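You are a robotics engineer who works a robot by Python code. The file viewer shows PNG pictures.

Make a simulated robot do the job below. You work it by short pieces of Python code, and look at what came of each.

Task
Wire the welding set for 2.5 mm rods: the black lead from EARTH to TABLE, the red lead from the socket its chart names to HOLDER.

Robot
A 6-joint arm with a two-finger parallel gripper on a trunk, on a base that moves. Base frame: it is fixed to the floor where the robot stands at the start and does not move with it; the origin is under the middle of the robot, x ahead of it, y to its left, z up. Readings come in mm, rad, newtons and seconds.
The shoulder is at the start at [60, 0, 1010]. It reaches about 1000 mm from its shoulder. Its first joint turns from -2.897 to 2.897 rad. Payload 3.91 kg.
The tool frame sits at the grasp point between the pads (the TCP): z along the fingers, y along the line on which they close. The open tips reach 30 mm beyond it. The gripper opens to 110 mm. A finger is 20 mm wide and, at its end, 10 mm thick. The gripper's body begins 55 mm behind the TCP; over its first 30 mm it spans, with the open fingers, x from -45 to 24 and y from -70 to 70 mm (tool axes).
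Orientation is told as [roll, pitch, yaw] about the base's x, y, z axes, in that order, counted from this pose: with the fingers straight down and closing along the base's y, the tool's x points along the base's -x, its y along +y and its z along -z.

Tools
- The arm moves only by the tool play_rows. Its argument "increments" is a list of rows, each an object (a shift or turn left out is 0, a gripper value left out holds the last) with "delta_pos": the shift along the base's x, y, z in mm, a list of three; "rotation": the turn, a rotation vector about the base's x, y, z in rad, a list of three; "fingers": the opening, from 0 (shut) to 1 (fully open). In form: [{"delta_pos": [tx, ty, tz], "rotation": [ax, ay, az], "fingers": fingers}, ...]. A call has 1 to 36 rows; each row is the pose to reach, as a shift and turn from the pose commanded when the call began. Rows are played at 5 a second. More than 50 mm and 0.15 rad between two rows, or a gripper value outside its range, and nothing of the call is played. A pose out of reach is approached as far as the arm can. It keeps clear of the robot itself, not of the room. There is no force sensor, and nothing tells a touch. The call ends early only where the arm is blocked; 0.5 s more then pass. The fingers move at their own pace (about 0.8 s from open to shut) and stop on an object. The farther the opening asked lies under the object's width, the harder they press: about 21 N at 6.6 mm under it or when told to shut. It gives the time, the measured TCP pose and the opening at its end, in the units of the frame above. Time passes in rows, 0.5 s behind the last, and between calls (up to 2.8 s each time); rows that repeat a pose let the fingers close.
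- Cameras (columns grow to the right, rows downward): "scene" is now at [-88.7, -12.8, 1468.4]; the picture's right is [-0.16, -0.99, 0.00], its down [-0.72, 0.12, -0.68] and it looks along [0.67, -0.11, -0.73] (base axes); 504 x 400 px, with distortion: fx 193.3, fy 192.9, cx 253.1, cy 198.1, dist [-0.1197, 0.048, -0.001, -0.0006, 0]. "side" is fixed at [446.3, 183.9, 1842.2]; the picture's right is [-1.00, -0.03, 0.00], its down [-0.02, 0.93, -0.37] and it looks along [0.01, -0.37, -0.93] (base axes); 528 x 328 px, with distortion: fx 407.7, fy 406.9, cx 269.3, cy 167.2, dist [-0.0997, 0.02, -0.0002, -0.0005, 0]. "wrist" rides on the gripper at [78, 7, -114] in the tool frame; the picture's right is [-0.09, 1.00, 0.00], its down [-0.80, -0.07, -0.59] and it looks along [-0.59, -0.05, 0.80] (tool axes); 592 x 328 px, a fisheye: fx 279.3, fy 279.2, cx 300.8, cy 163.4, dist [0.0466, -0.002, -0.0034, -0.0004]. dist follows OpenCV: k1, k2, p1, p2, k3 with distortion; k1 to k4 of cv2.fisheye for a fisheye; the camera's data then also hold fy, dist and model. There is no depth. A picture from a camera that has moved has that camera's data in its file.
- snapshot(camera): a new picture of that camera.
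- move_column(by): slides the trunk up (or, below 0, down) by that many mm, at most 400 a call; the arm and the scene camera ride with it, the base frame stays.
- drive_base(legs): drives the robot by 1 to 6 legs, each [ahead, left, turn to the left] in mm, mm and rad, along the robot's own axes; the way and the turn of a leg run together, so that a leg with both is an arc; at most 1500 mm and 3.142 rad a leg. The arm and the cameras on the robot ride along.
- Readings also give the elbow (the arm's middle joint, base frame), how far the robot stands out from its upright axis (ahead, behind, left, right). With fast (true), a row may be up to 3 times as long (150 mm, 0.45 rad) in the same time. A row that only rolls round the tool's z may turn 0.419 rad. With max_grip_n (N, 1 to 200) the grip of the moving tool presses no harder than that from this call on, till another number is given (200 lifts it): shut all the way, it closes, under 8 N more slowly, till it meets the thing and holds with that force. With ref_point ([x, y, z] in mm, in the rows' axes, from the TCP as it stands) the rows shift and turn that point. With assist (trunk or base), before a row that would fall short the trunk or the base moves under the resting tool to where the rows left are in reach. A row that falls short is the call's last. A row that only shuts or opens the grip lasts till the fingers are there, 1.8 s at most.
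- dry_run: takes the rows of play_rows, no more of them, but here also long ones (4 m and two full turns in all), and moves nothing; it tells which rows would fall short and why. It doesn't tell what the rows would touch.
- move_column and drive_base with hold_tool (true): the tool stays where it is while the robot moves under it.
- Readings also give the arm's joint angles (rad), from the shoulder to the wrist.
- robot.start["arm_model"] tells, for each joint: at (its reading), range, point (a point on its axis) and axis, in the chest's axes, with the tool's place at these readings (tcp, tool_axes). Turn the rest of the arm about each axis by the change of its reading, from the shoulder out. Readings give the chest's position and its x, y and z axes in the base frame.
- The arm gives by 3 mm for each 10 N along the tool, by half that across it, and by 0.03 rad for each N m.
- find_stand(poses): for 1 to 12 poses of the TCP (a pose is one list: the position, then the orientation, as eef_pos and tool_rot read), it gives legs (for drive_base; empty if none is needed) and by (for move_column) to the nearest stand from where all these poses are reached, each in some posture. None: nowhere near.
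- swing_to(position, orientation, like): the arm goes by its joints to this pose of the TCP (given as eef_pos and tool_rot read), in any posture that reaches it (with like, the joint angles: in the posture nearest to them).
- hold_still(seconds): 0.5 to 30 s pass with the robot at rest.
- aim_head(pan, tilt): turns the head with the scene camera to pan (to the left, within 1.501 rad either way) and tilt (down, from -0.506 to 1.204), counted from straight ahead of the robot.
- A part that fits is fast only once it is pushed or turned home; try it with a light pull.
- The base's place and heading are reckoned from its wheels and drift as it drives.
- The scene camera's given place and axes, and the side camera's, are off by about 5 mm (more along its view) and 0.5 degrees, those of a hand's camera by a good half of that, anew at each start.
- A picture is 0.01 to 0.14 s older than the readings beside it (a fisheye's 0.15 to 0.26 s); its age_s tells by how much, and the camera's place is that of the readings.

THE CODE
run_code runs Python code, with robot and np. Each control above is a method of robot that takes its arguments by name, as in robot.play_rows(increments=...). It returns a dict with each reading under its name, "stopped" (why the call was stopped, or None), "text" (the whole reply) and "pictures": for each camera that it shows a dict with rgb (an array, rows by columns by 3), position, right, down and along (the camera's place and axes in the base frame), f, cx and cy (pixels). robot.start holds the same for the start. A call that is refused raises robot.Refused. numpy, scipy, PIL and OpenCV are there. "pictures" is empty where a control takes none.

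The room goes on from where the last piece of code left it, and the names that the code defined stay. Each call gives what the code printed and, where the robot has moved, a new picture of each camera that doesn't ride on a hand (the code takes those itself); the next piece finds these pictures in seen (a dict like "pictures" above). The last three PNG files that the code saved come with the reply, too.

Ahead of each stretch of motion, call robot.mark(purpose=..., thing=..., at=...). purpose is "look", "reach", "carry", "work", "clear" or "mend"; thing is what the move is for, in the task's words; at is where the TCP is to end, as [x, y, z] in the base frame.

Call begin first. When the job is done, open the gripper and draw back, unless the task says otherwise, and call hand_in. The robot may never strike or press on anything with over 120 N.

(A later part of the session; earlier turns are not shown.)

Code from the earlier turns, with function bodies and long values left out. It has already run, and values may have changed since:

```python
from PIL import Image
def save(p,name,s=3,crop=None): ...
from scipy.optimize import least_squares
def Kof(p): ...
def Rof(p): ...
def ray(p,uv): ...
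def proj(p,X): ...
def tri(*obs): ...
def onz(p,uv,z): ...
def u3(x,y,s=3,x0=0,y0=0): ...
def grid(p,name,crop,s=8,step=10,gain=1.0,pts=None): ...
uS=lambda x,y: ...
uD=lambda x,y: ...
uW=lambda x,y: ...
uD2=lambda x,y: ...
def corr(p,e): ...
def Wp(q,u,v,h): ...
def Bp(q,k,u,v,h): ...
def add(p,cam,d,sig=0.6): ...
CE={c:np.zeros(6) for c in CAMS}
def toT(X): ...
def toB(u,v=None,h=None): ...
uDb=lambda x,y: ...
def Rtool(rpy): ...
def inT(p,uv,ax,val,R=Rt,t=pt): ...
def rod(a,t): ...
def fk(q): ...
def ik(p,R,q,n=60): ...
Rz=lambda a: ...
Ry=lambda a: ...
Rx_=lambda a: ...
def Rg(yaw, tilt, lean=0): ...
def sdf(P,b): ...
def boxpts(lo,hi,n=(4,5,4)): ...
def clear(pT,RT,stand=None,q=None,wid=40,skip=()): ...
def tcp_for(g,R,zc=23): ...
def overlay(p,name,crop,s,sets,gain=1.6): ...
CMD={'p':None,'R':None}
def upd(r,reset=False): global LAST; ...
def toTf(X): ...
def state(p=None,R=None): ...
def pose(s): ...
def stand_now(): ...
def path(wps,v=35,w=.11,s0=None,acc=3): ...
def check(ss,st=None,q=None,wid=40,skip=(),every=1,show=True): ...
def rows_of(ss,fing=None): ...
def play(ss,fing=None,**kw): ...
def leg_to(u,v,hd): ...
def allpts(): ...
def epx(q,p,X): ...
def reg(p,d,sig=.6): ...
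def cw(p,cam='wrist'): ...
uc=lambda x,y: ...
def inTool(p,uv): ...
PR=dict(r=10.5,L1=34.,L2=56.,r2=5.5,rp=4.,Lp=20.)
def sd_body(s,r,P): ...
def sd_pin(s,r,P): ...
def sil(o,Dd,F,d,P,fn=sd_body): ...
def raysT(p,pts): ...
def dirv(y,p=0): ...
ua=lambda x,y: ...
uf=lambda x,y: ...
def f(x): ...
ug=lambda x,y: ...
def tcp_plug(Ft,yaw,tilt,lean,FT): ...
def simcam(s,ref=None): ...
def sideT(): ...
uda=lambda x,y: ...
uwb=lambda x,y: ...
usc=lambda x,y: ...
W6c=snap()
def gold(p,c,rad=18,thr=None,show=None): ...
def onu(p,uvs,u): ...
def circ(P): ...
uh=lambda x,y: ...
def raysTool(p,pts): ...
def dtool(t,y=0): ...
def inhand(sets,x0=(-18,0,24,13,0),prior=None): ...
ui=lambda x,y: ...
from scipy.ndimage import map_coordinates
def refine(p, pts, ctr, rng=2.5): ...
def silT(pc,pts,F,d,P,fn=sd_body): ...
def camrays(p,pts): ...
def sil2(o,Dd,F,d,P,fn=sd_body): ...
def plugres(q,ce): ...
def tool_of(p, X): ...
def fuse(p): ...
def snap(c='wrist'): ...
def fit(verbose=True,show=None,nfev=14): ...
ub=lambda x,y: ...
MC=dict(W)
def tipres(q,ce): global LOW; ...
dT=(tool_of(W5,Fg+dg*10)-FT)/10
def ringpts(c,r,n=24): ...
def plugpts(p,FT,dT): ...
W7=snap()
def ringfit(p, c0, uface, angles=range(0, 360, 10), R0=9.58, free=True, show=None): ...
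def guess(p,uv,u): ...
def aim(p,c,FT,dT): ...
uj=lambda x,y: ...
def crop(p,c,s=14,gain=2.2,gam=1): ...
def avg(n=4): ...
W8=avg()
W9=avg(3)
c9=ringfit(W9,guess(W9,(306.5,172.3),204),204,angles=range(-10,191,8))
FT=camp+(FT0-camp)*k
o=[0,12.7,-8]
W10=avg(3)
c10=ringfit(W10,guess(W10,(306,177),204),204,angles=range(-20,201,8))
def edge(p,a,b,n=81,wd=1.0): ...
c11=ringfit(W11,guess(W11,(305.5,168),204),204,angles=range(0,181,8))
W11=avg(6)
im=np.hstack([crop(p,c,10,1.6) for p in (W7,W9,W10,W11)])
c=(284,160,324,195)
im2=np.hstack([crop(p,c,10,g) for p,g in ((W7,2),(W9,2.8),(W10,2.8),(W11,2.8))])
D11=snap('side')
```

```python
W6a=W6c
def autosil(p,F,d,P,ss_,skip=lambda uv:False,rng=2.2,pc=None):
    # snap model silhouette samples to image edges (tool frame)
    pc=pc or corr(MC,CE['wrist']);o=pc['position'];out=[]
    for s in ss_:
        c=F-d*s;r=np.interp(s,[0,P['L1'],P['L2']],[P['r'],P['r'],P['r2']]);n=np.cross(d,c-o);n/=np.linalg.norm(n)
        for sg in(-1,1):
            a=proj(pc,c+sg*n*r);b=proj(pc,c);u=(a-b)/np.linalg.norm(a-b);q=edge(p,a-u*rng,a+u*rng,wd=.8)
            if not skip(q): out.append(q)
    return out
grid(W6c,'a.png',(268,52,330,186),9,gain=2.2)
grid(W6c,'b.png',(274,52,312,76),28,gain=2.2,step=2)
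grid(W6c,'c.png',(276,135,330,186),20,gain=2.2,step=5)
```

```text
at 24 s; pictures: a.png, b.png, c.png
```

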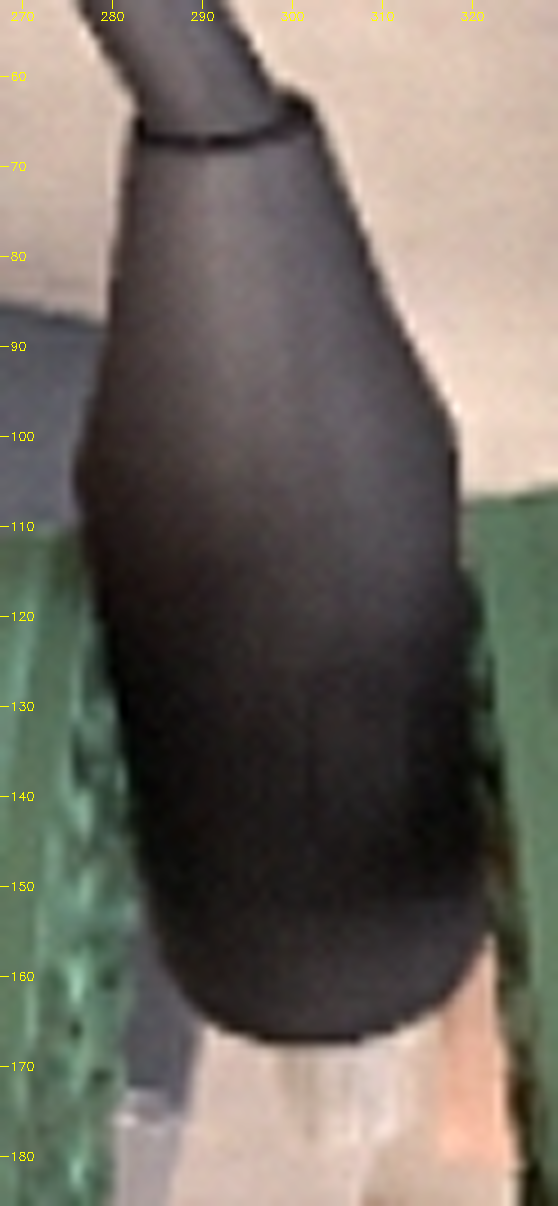

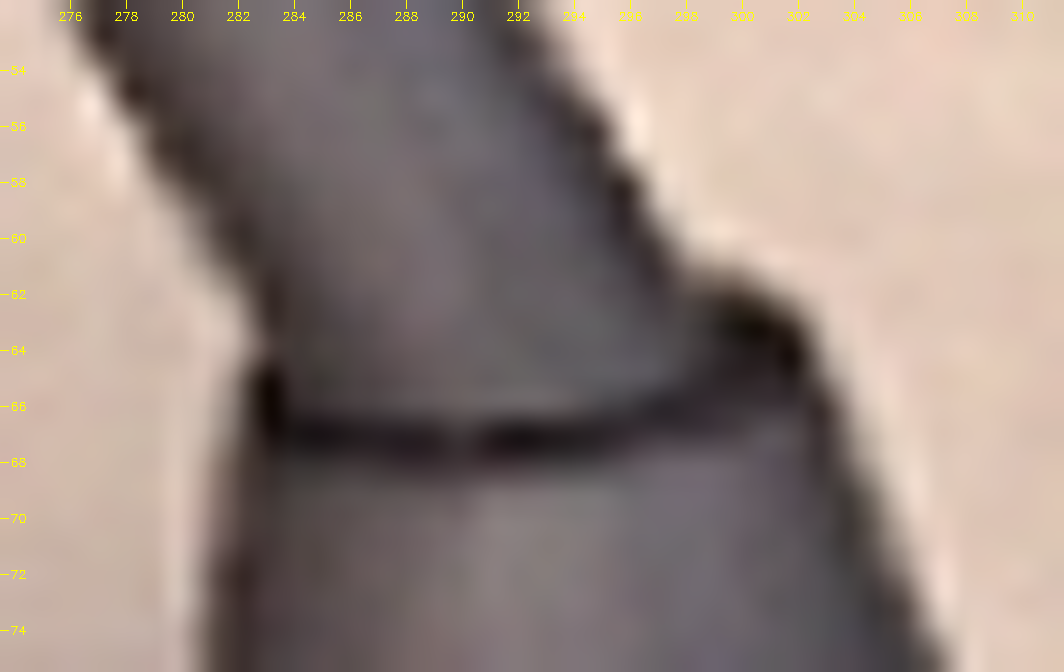

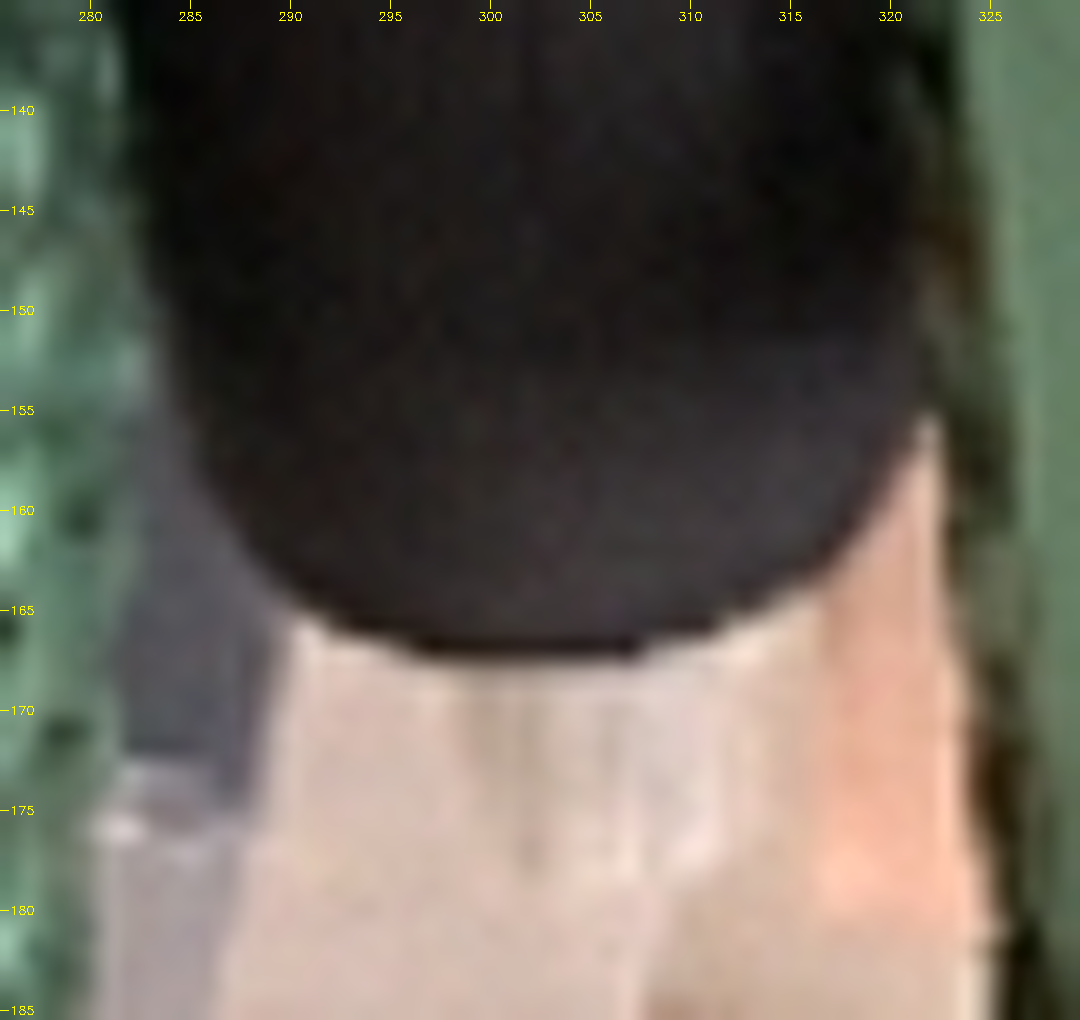

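```python
uk=lambda x,y:u3(x,y,20,276,135);ul=lambda x,y:u3(x,y,28,274,52);um=lambda x,y:u3(x,y,9,268,52)
front=[uk(*a) for a in [(125,120),(140,220),(163,320),(188,440),(222,525),(290,603),(350,640),(430,660),(530,662),(630,657),(720,632),(820,580),(885,495),(922,420)]]
side=[um(*a) for a in [(74,470),(80,520),(95,600),(107,680),(118,760),(460,460),(462,520)]]
rearE=[ul(*a) for a in [(244,385),(300,440),(400,457),(480,462),(580,455),(700,430),(780,395),(812,340),(770,290),(720,270)]]
pin=[(297.7,169),(297.8,171),(298.3,174),(299.3,177.5),(301.5,179.3),(305,180.2),(308.5,179.8),(311,178.8),(313.1,172),(312.8,169)]
pc=corr(MC,CE['wrist']);o_=pc['position'];rs=lambda P:np.array([ray(pc,u)[1] for u in P])
Df,Dsd,Dr,Dp=rs(front),rs(side),rs(rearE),rs(pin)
def sock_tool(p,c):
    s=state(p['tcp'],p['Rt']);R=Rg(*s[3:]);return R.T@(c-s[:3]),R.T@np.array([1.,0,0])
def ff(x,useC=True,R_=10.9):
    F=x[:3];d=dtool(x[3],x[4]);P=dict(r=x[5],L1=45,L2=90,r2=9,rp=x[8],Lp=x[9]);r=list(sil(o_,Df,F,d,P)/.25)+list(sil(o_,Dsd,F,d,P)/.3)+list(sil(o_,Dp,F,d,P,sd_pin)/.3)
    c=F-d*x[6];X=o_+Dr*(((c-o_)@d)/(Dr@d))[:,None];e=np.linalg.norm(X-c,axis=1)-x[7];r+=list(e/.35)
    r+=[(x[5]-R_)/.25]
    if useC:
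        c,n=sock_tool(W9,c9);r+=[((F+d*x[9]-c)@n-2)/1.5]
    return np.array(r)
for useC in (False,True):
    g=lambda x:ff(x,useC);x0=np.array([-17,0,18,5,.1,10.9,60,4.7,4.5,19])
    so=least_squares(g,x0,loss='soft_l1',jac=lambda x:np.array([(g(x+e*.1)-g(x-e*.1))/.2 for e in np.eye(10)]).T)
    print(so.x.round(1),np.sqrt(np.diag(np.linalg.inv(so.jac.T@so.jac))).round(1),so.fun.std().round(2))
    F_=so.x[:3];d_=dtool(*so.x[3:5]);PR['Lp']=so.x[9]
    for p,c in ((W8,np.array([202.89,369.66,58.44])),(W9,c9),(W10,c10),(W11,c11)): aim(p,c,F_,d_)
XH=so.x.copy()
```

```text
[-17.6   0.1  20.    5.1   0.7  10.8  56.4   4.7   4.6  16.6] [2.4 0.2 3.5 1.9 0.2 0.3 1.7 0.3 0.2 0.9] 0.46
tip [204.1 369.   62. ] socket - tip [-1.2  0.6 -3.5] plug yaw,pitch [1.7 7.4]
tip [211.3 369.5  57.9] socket - tip [-4.4  0.8  0.2] plug yaw,pitch [1.8 6.6]
tip [205.8 369.7  56.3] socket - tip [-1.1  0.4  1.8] plug yaw,pitch [1.6 7.3]
tip [209.  370.   57.8] socket - tip [-2.9  0.2  1.2] plug yaw,pitch [1.6 7.1]
[-16.1   0.2  18.    5.    0.7  10.7  55.5   4.6   4.5  16.3] [1.1 0.1 1.5 1.7 0.2 0.2 0.7 0.2 0.2 0.7] 0.47
tip [201.9 369.4  63.6] socket - tip [ 1.   0.3 -5.2] plug yaw,pitch [1.7 7.5]
tip [209.2 369.9  59.5] socket - tip [-2.3  0.5 -1.5] plug yaw,pitch [1.8 6.7]
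tip [203.7 370.   57.9] socket - tip [1.1 0.1 0.1] plug yaw,pitch [1.7 7.5]
tip [206.8 370.3  59.5] socket - tip [-0.7 -0.1 -0.5] plug yaw,pitch [1.6 7.3]
at 24 s; pictures: none, as the robot has not moved
```

```python
PR.update(r=10.7,L1=33.5,L2=55.5,r2=4.6,rp=4.5,Lp=16.3)
dT=dtool(6.6,.7);TIP=np.array([-32.1,.4,20.5]);FT=TIP-dT*PR['Lp']
def level(dT,lean,pitch=0,yaw=0):
    so=least_squares(lambda x:(Rg(x[0],x[1],lean)@dT-dirv(yaw,pitch))[1:]*57,[0,10]);return [so.x[0],so.x[1],lean]
def at_tip(T,o,TIP): return np.r_[np.array(T,float)-Rg(*o)@TIP,o]
Tc=np.array([167.5,372.1,69.9])+Rg(0,12.7,-8)@TIP;o2=level(dT,-8);print(Tc,o2)
T0=Tc+[-.5,0,1.0];o1=np.array([0,12.7,-8.])
ss=[at_tip(T0+[3,0,-.8],o1,TIP),at_tip(T0+[0,0,-.5],o1*.8+.2*np.array(o2),TIP),at_tip(T0,o1*.4+.6*np.array(o2),TIP),at_tip(T0,o2,TIP)]
check(ss,wid=21)
robot.mark(purpose='mend',thing='black lead into TABLE',at=toB(ss[-1][:3]).round().tolist())
play(ss)
_=snap();W12=avg(3)
c12=ringfit(W12,guess(W12,(305.5,176),204),204,angles=range(-20,201,8));e=aim(W12,c12,FT,dT)
grid(W12,'b.png',(240,50,380,205),7,gain=2.2,pts=plugpts(W12,FT,dT)[32:])
```

```text
[203.32150605 370.69501316  57.02888053] [np.float64(-0.7068796465519008), np.float64(6.698383527522786), -8]
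0 [170. 372.  70.   0.  13.  -8.] [-0.64  0.97  1.72 -0.62  0.43  1.18]  {'body': (22, 'TABLE'), 'fing': (18, 'TABLE')}
1 [167. 372.  71.  -0.  11.  -8.] [-0.64  0.97  1.71 -0.55  0.45  1.13]  {'body': (23, 'TABLE'), 'fing': (21, 'TABLE')}
2 [168. 373.  73.  -0.   9.  -8.] [-0.64  0.97  1.66 -0.43  0.51  1.01]  {'body': (23, 'TABLE'), 'fing': (21, 'TABLE')}
3 [169. 373.  75.  -1.   7.  -8.] [-0.63  0.97  1.62 -0.34  0.57  0.93]  {'body': (23, 'TABLE'), 'fing': (22, 'TABLE')}
min {'body': (22, 'TABLE', 0), 'cam': (69, 'welder', 0), 'neck': (51, 'welder', 0), 'fing': (18, 'TABLE', 0), 'fore': (74, 'welder', 0), 'wrist': (54, 'welder', 0)}
t 25.8 stopped None state [168.8 371.9  73.6  -0.6   6.7  -8.3] err [ 0.2 -1.1 -0.9  0.1 -0.  -0.3] w 20.7 q [-0.634, 0.963, 0.0, 1.632, -0.351, 0.565, 0.934] chest [140.4, 30.7, 1114.5]
ring [202.8  370.08  59.49] 28 rms 0.1 px [307.1 177.1]
tip [202.8 369.1  57.4] socket - tip [-0.   1.   2.1] plug yaw,pitch [ 0.1 -0. ]
at 26 s; pictures: scene, side, b.png
```

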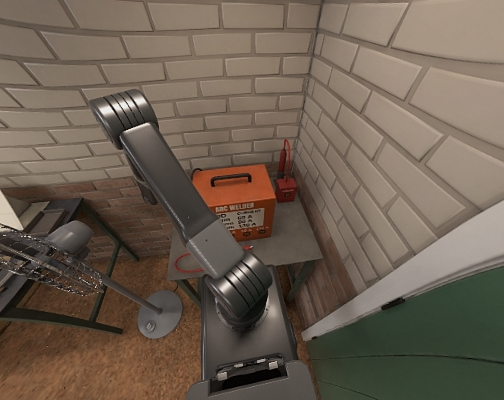

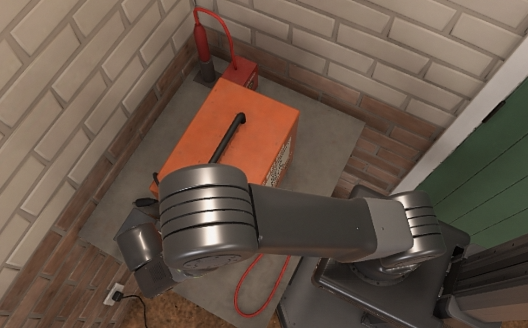

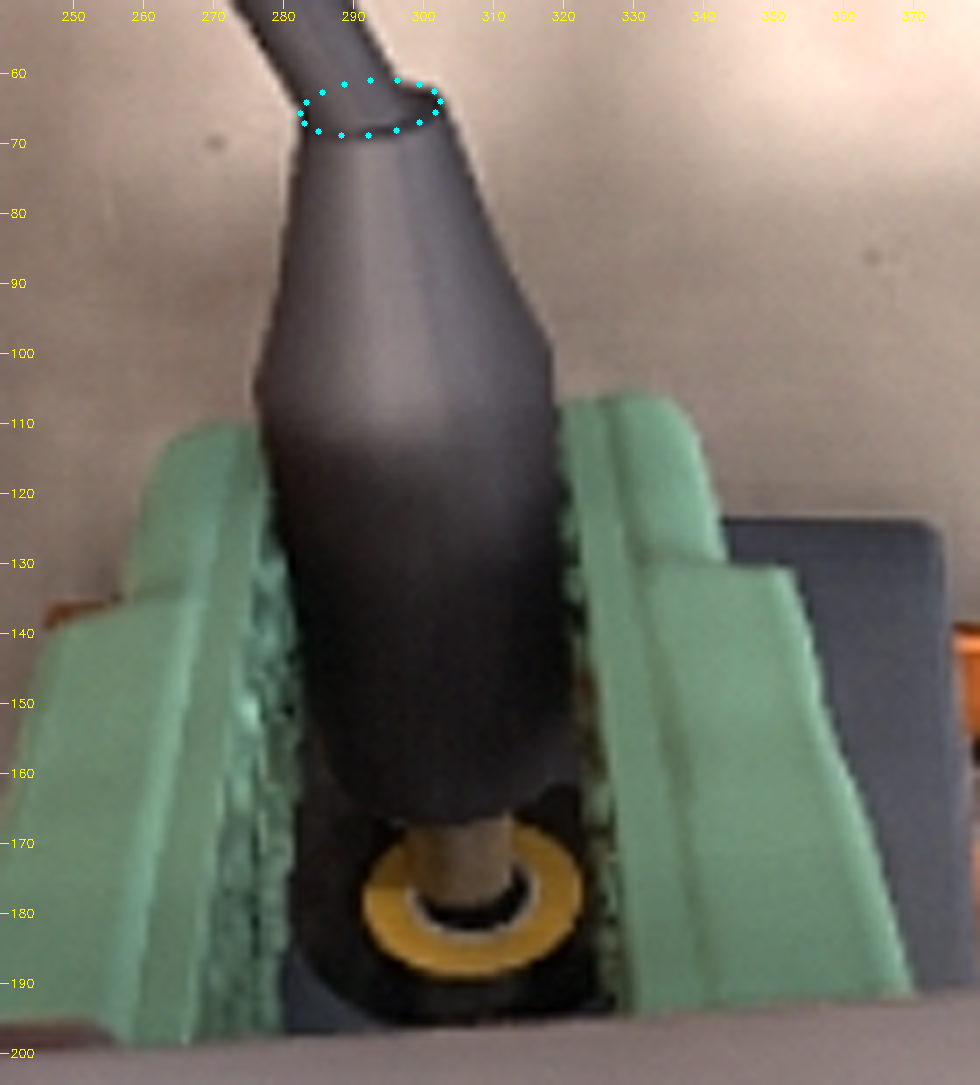

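```python
robot.mark(purpose='work',thing='black lead into TABLE',at=toB(186,373.7,75.7).round().tolist())
sc=state(CMD['p'],CMD['R']);base=sc+[0,.7,1.2,0,0,0]
play([base+[x,0,0,0,0,0] for x in (0,1.5,3.5,6,8)])
_=snap();W13=avg(2)
try: c13=ringfit(W13,guess(W13,(305.5,169),204),204,angles=range(0,181,8));e=aim(W13,c13,FT,dT)
except Exception as ex: print(ex)
grid(W13,'b.png',(240,50,380,205),7,gain=2.2,pts=plugpts(W13,FT,dT)[32:])
```

```text
t 27.2 stopped None state [173.  372.3  75.1  -0.8   6.3  -8.3] err [-3.6 -1.4 -0.6 -0.  -0.4 -0.3] w 20.7 q [-0.628, 0.97, 0.0, 1.607, -0.333, 0.588, 0.911] chest [140.0, 30.9, 1114.5]
ring [203.81 370.06  58.46] 23 rms 0.12 px [305.4 170.2]
tip [207.7 370.   58.3] socket - tip [-3.9  0.1  0.1] plug yaw,pitch [-0.1 -0.4]
at 27 s; pictures: scene, side, b.png
```

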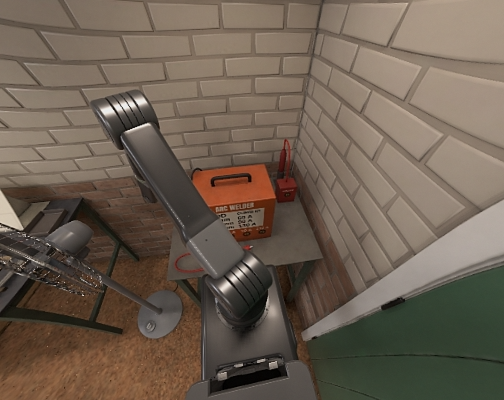

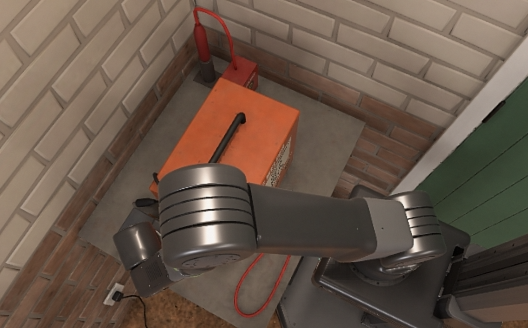

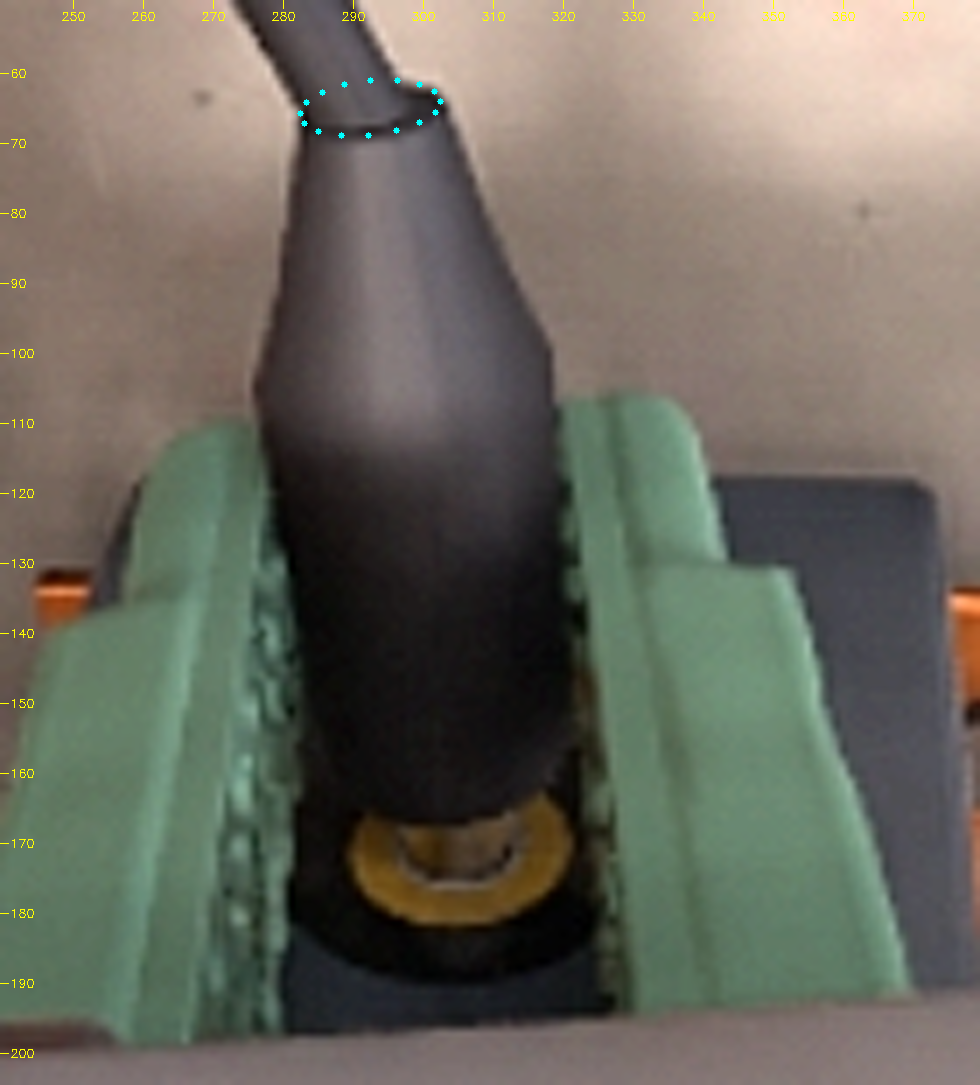

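```python
play([base+[x,0,0,0,0,0] for x in (10,12.5,15)])
_=snap();W14=avg(2)
grid(W14,'b.png',(240,50,380,205),7,gain=2.2,pts=plugpts(W14,FT,dT)[32:])
```

```text
t 28.0 stopped None state [178.6 372.2  74.5  -0.9   6.   -8.5] err [-4.9 -1.5 -1.2 -0.1 -0.7 -0.5] w 20.7 q [-0.621, 0.977, 0.0, 1.587, -0.321, 0.604, 0.894] chest [138.8, 30.6, 1115.4]
at 28 s; pictures: scene, side, b.png
```

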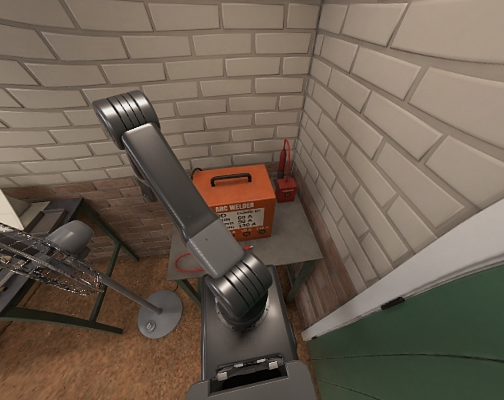

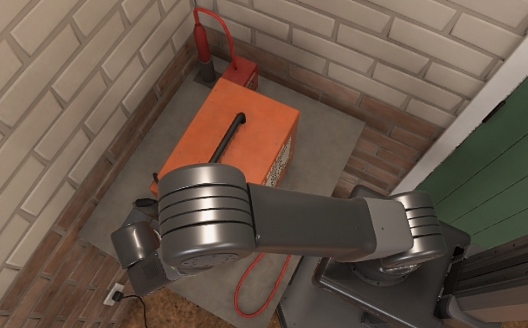

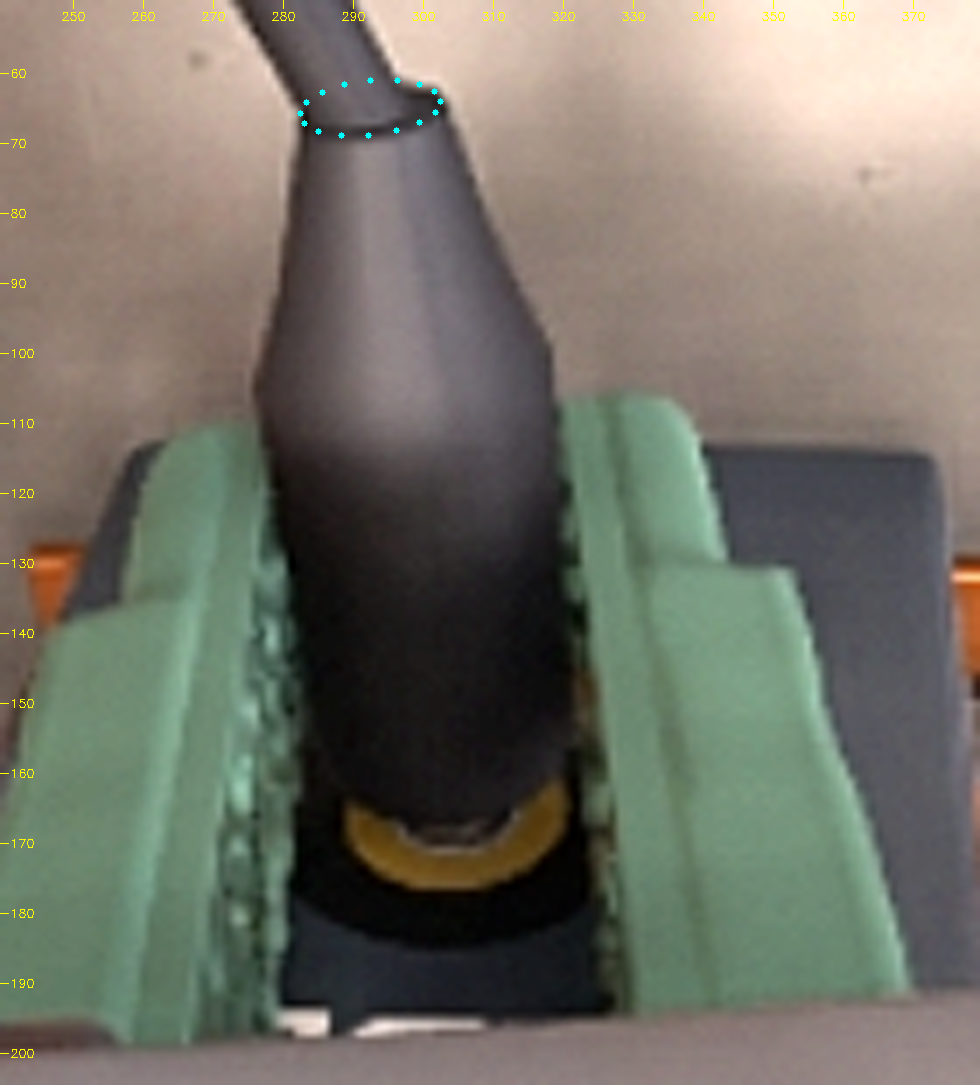

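```python
play([base+[x,-.3,-.3,0,0,0] for x in (17.5,20,22.5,25)])
_=snap();W15=avg(2)
grid(W15,'b.png',(240,50,380,205),7,gain=2.5,pts=plugpts(W15,FT,dT)[32:])
print(W15['rgb'][160:190,304].mean(1).round())
```

```text
t 29.0 stopped None state [184.7 372.2  74.8  -0.7   5.6  -8.4] err [-8.9 -1.3 -0.6  0.  -1.1 -0.4] w 20.7 q [-0.613, 0.984, 0.0, 1.56, -0.3, 0.625, 0.86] chest [138.6, 33.0, 1114.6]
[ 8.  9.  8.  9. 10.  9.  7.  5. 21. 14.  2.  3.  2.  4.  4.  3.  4. 14. 14. 14. 14. 14. 14. 15. 13. 10. 18. 69. 78. 81.]
at 29 s; pictures: scene, side, b.png
```

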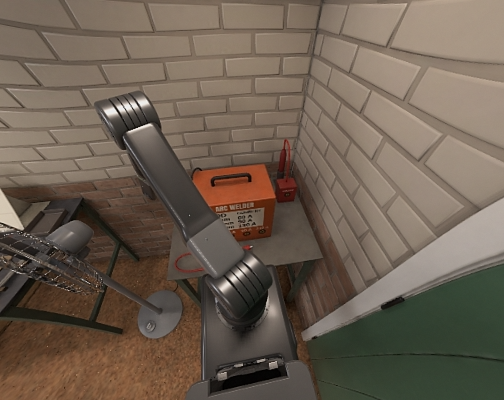

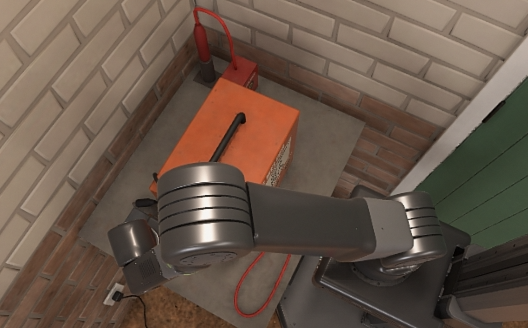

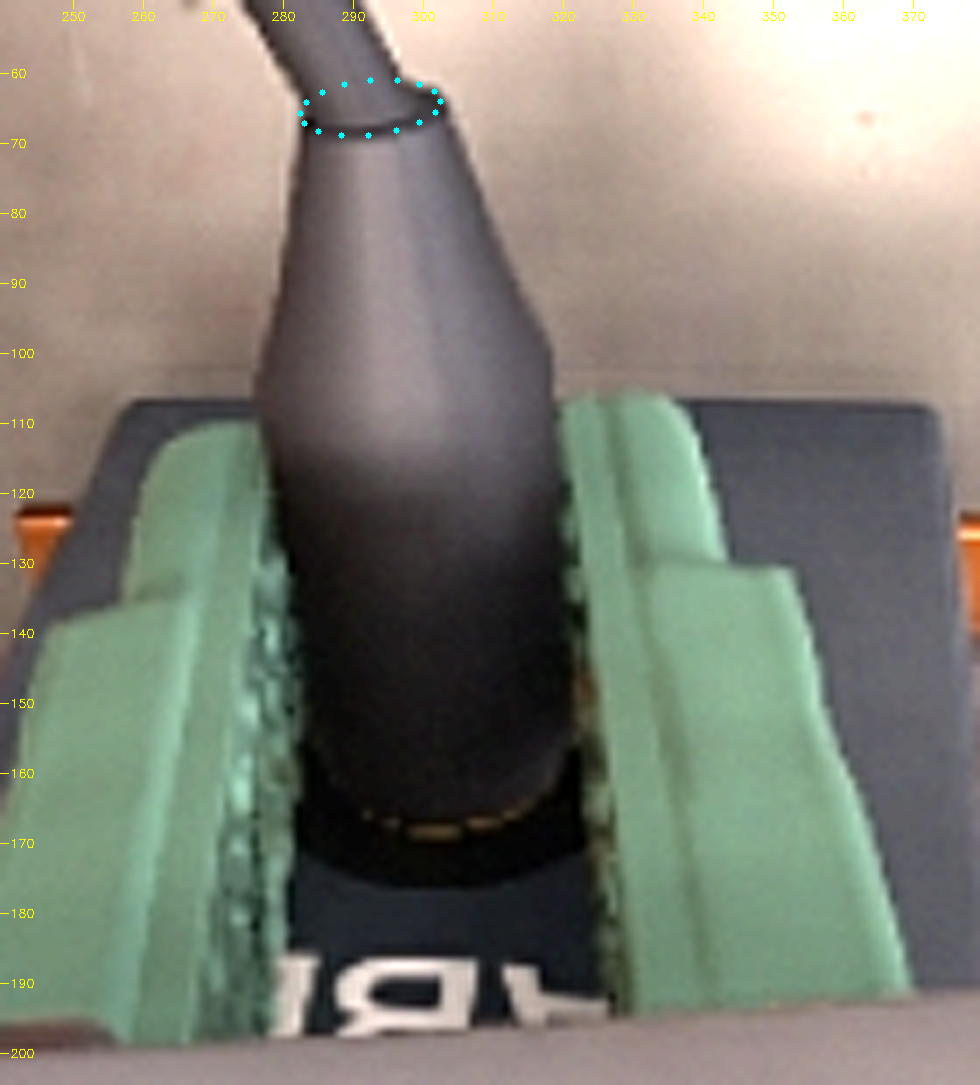

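```python
play([base+[x,-.3,-.3,0,0,0] for x in (26.5,27.5)])
_=snap();W16=avg(2)
grid(W16,'b.png',(240,50,380,205),7,gain=2.5,pts=plugpts(W16,FT,dT)[32:])
print(W16['rgb'][160:190,304].mean(1).round())
```

```text
t 29.5 stopped None state [185.  372.3  75.   -0.8   5.2  -8.3] err [-11.1  -1.1  -0.4  -0.1  -1.5  -0.3] w 20.7 q [-0.611, 0.986, 0.0, 1.552, -0.29, 0.634, 0.85] chest [138.1, 33.3, 1114.6]
[ 8.  7.  8.  8.  9.  8.  8.  5.  7.  4.  2.  1.  3.  2.  4.  2.  3. 15. 14. 13. 12. 13. 12. 14. 13. 10. 21. 81. 81. 79.]
at 30 s; pictures: scene, side, b.png
```

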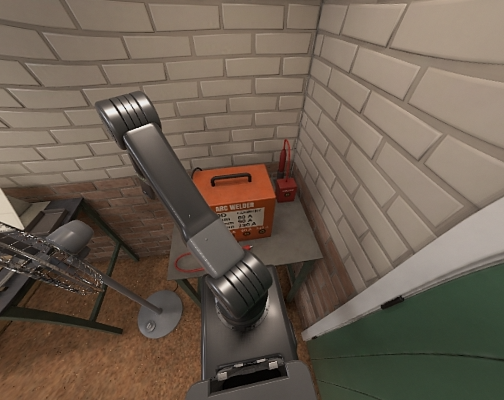

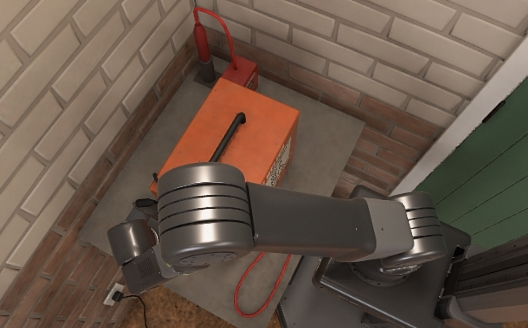

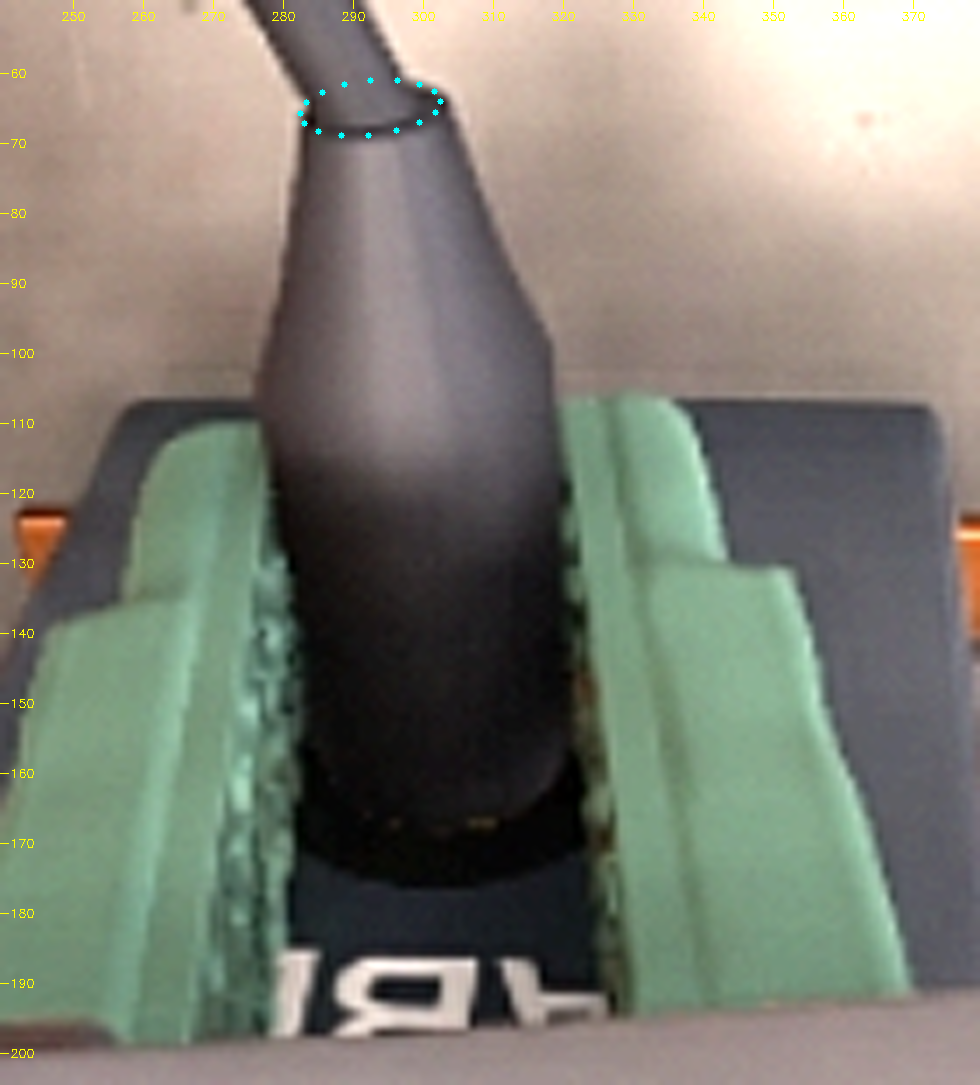

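```python
play([base+[x,-.3,-.3,0,0,0] for x in (22,17,14)])
_=snap();W17=avg(2)
grid(W17,'b.png',(240,50,380,205),7,gain=2.5,pts=plugpts(W17,FT,dT)[32:])
print(W17['rgb'][160:190,304].mean(1).round())
```

```text
t 30.3 stopped None state [184.5 372.2  74.6  -0.6   6.4  -8.1] err [ 1.9 -1.3 -0.8  0.1 -0.3 -0.1] w 20.7 q [-0.618, 0.977, 0.0, 1.58, -0.319, 0.602, 0.883] chest [142.7, 30.9, 1114.8]
[ 8.  7.  7.  9.  8.  9.  7.  4. 16. 11.  2.  1.  3.  3.  4.  4.  5. 14. 16. 14. 14. 13. 14. 14. 13. 11. 17. 77. 79. 78.]
at 30 s; pictures: scene, side, b.png
```

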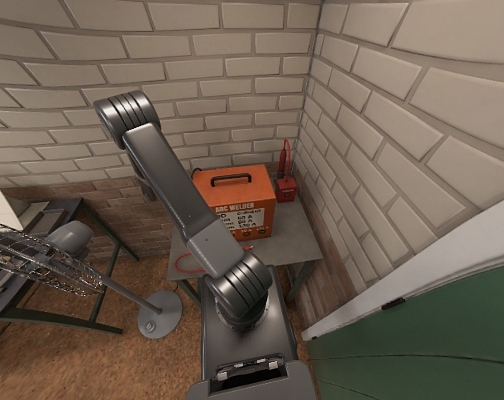

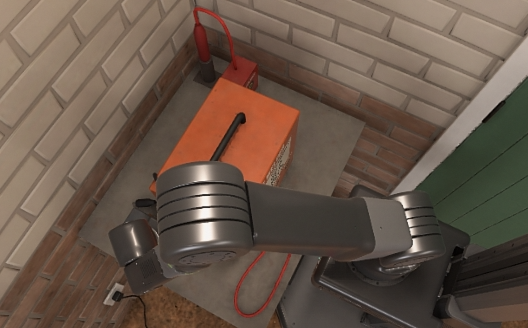

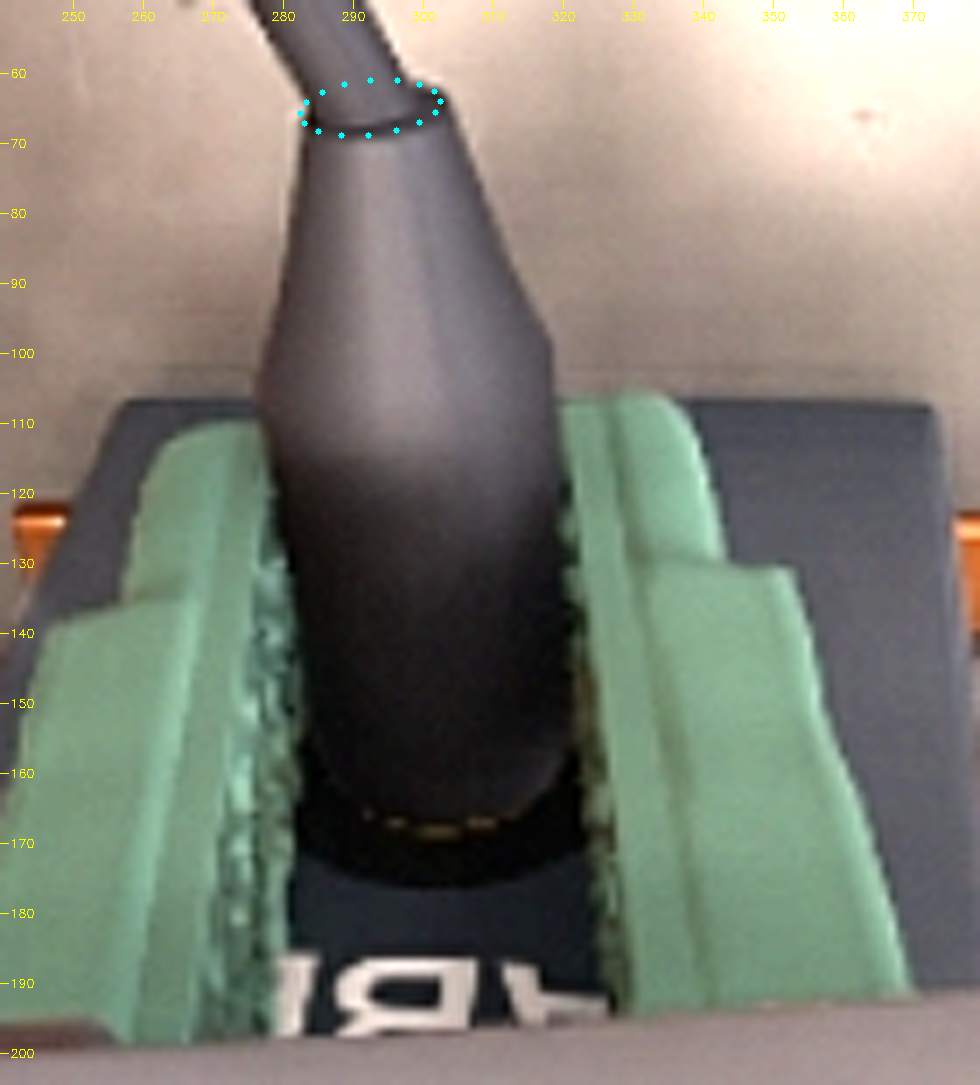

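```python
s0=base+[15.7,-.3,-.3,0,0,0];R=Rg(*s0[3:])
end=[205,392,225,12,3,-6]
ss=np.r_[[s0,s0],path([np.r_[s0[:3]-R[:,2]*45,s0[3:]],end],s0=s0,v=40,acc=2)]
check(ss,wid=36,every=2)
robot.mark(purpose='clear',thing='black lead in TABLE',at=toB(end[:3]).round().tolist())
play(ss,.34)
_=snap();W18=avg(2);D18=snap('side')
grid(W18,'w.png',(0,0,592,328),3,step=20,gain=1.4,pts=proj(cw(W18),allpts()))
grid(D18,'c.png',(100,140,240,310),6,gain=1.5)
```

```text
0 [184. 373.  75.  -1.   7.  -8.] [-0.62  0.98  1.59 -0.33  0.59  0.9 ]  {'body': (20, 'TABLE'), 'fing': (6, 'TABLE')}
2 [181. 376.  91.  -1.   7.  -8.] [-0.63  0.94  1.59 -0.32  0.62  0.89]  {'body': (28, 'welder'), 'fing': (9, 'TABLE')}
4 [182. 384. 155.   1.   6.  -8.] [-0.64  0.82  1.56 -0.25  0.76  0.8 ]  {'fing': (17, 'TABLE')}
6 [199. 391. 213.  10.   4.  -6.] [-0.61  0.75  1.45 -0.16  0.93  0.53]  {}
7 [205. 392. 225.  12.   3.  -6.] [-0.61  0.74  1.42 -0.14  0.98  0.47]  {}
min {'body': (20, 'TABLE', 0), 'cam': (73, 'welder', 0), 'neck': (53, 'welder', 0), 'fing': (6, 'TABLE', 0), 'fore': (93, 'welder', 0), 'wrist': (54, 'welder', 0)}
t 32.7 stopped None state [205.  391.  226.6  11.9   2.9  -6.1] err [ 0.  -1.   1.6 -0.1 -0.1 -0.1] w 37.8 q [-0.604, 0.742, 0.0, 1.414, -0.141, 0.981, 0.469] chest [140.6, 30.0, 1115.3]
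at 33 s; pictures: scene, side, w.png, c.png
```

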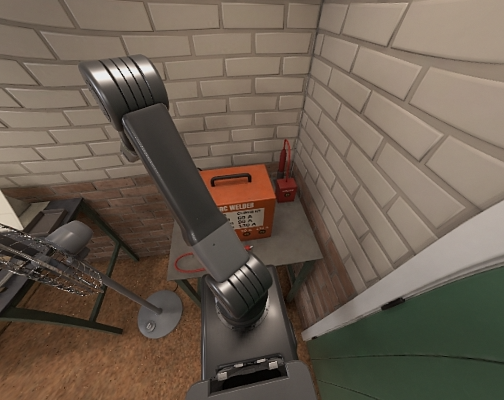

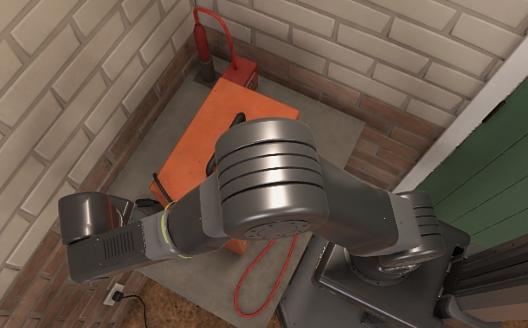

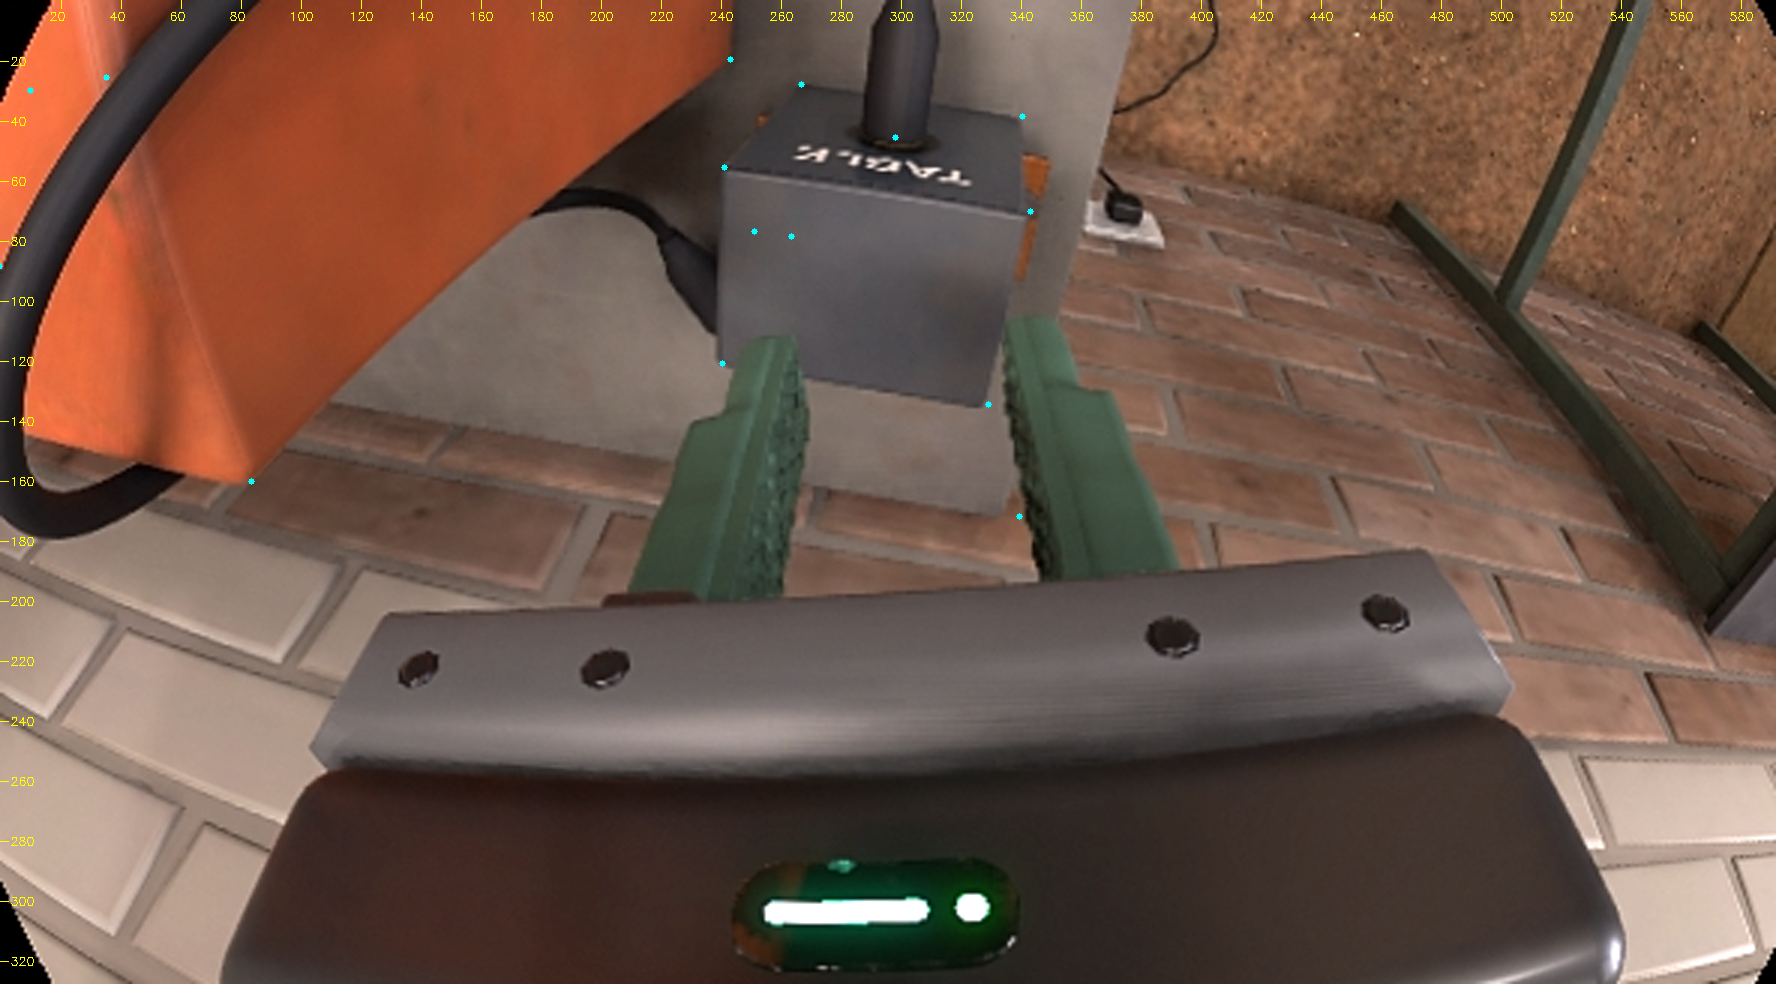

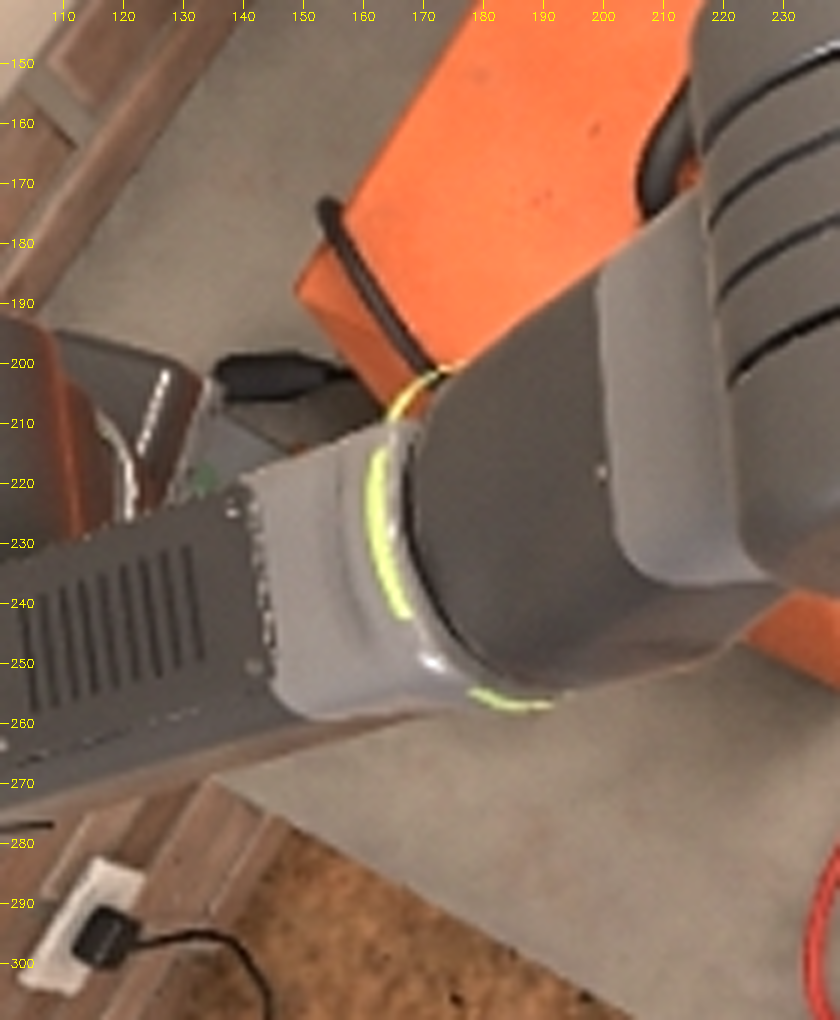

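```python
grid(W18,'a.png',(160,0,360,140),8,gain=2.2)
grid(D18,'c.png',(120,160,180,220),16,gain=2,step=5)
```

```text
at 33 s; pictures: a.png, c.png
```

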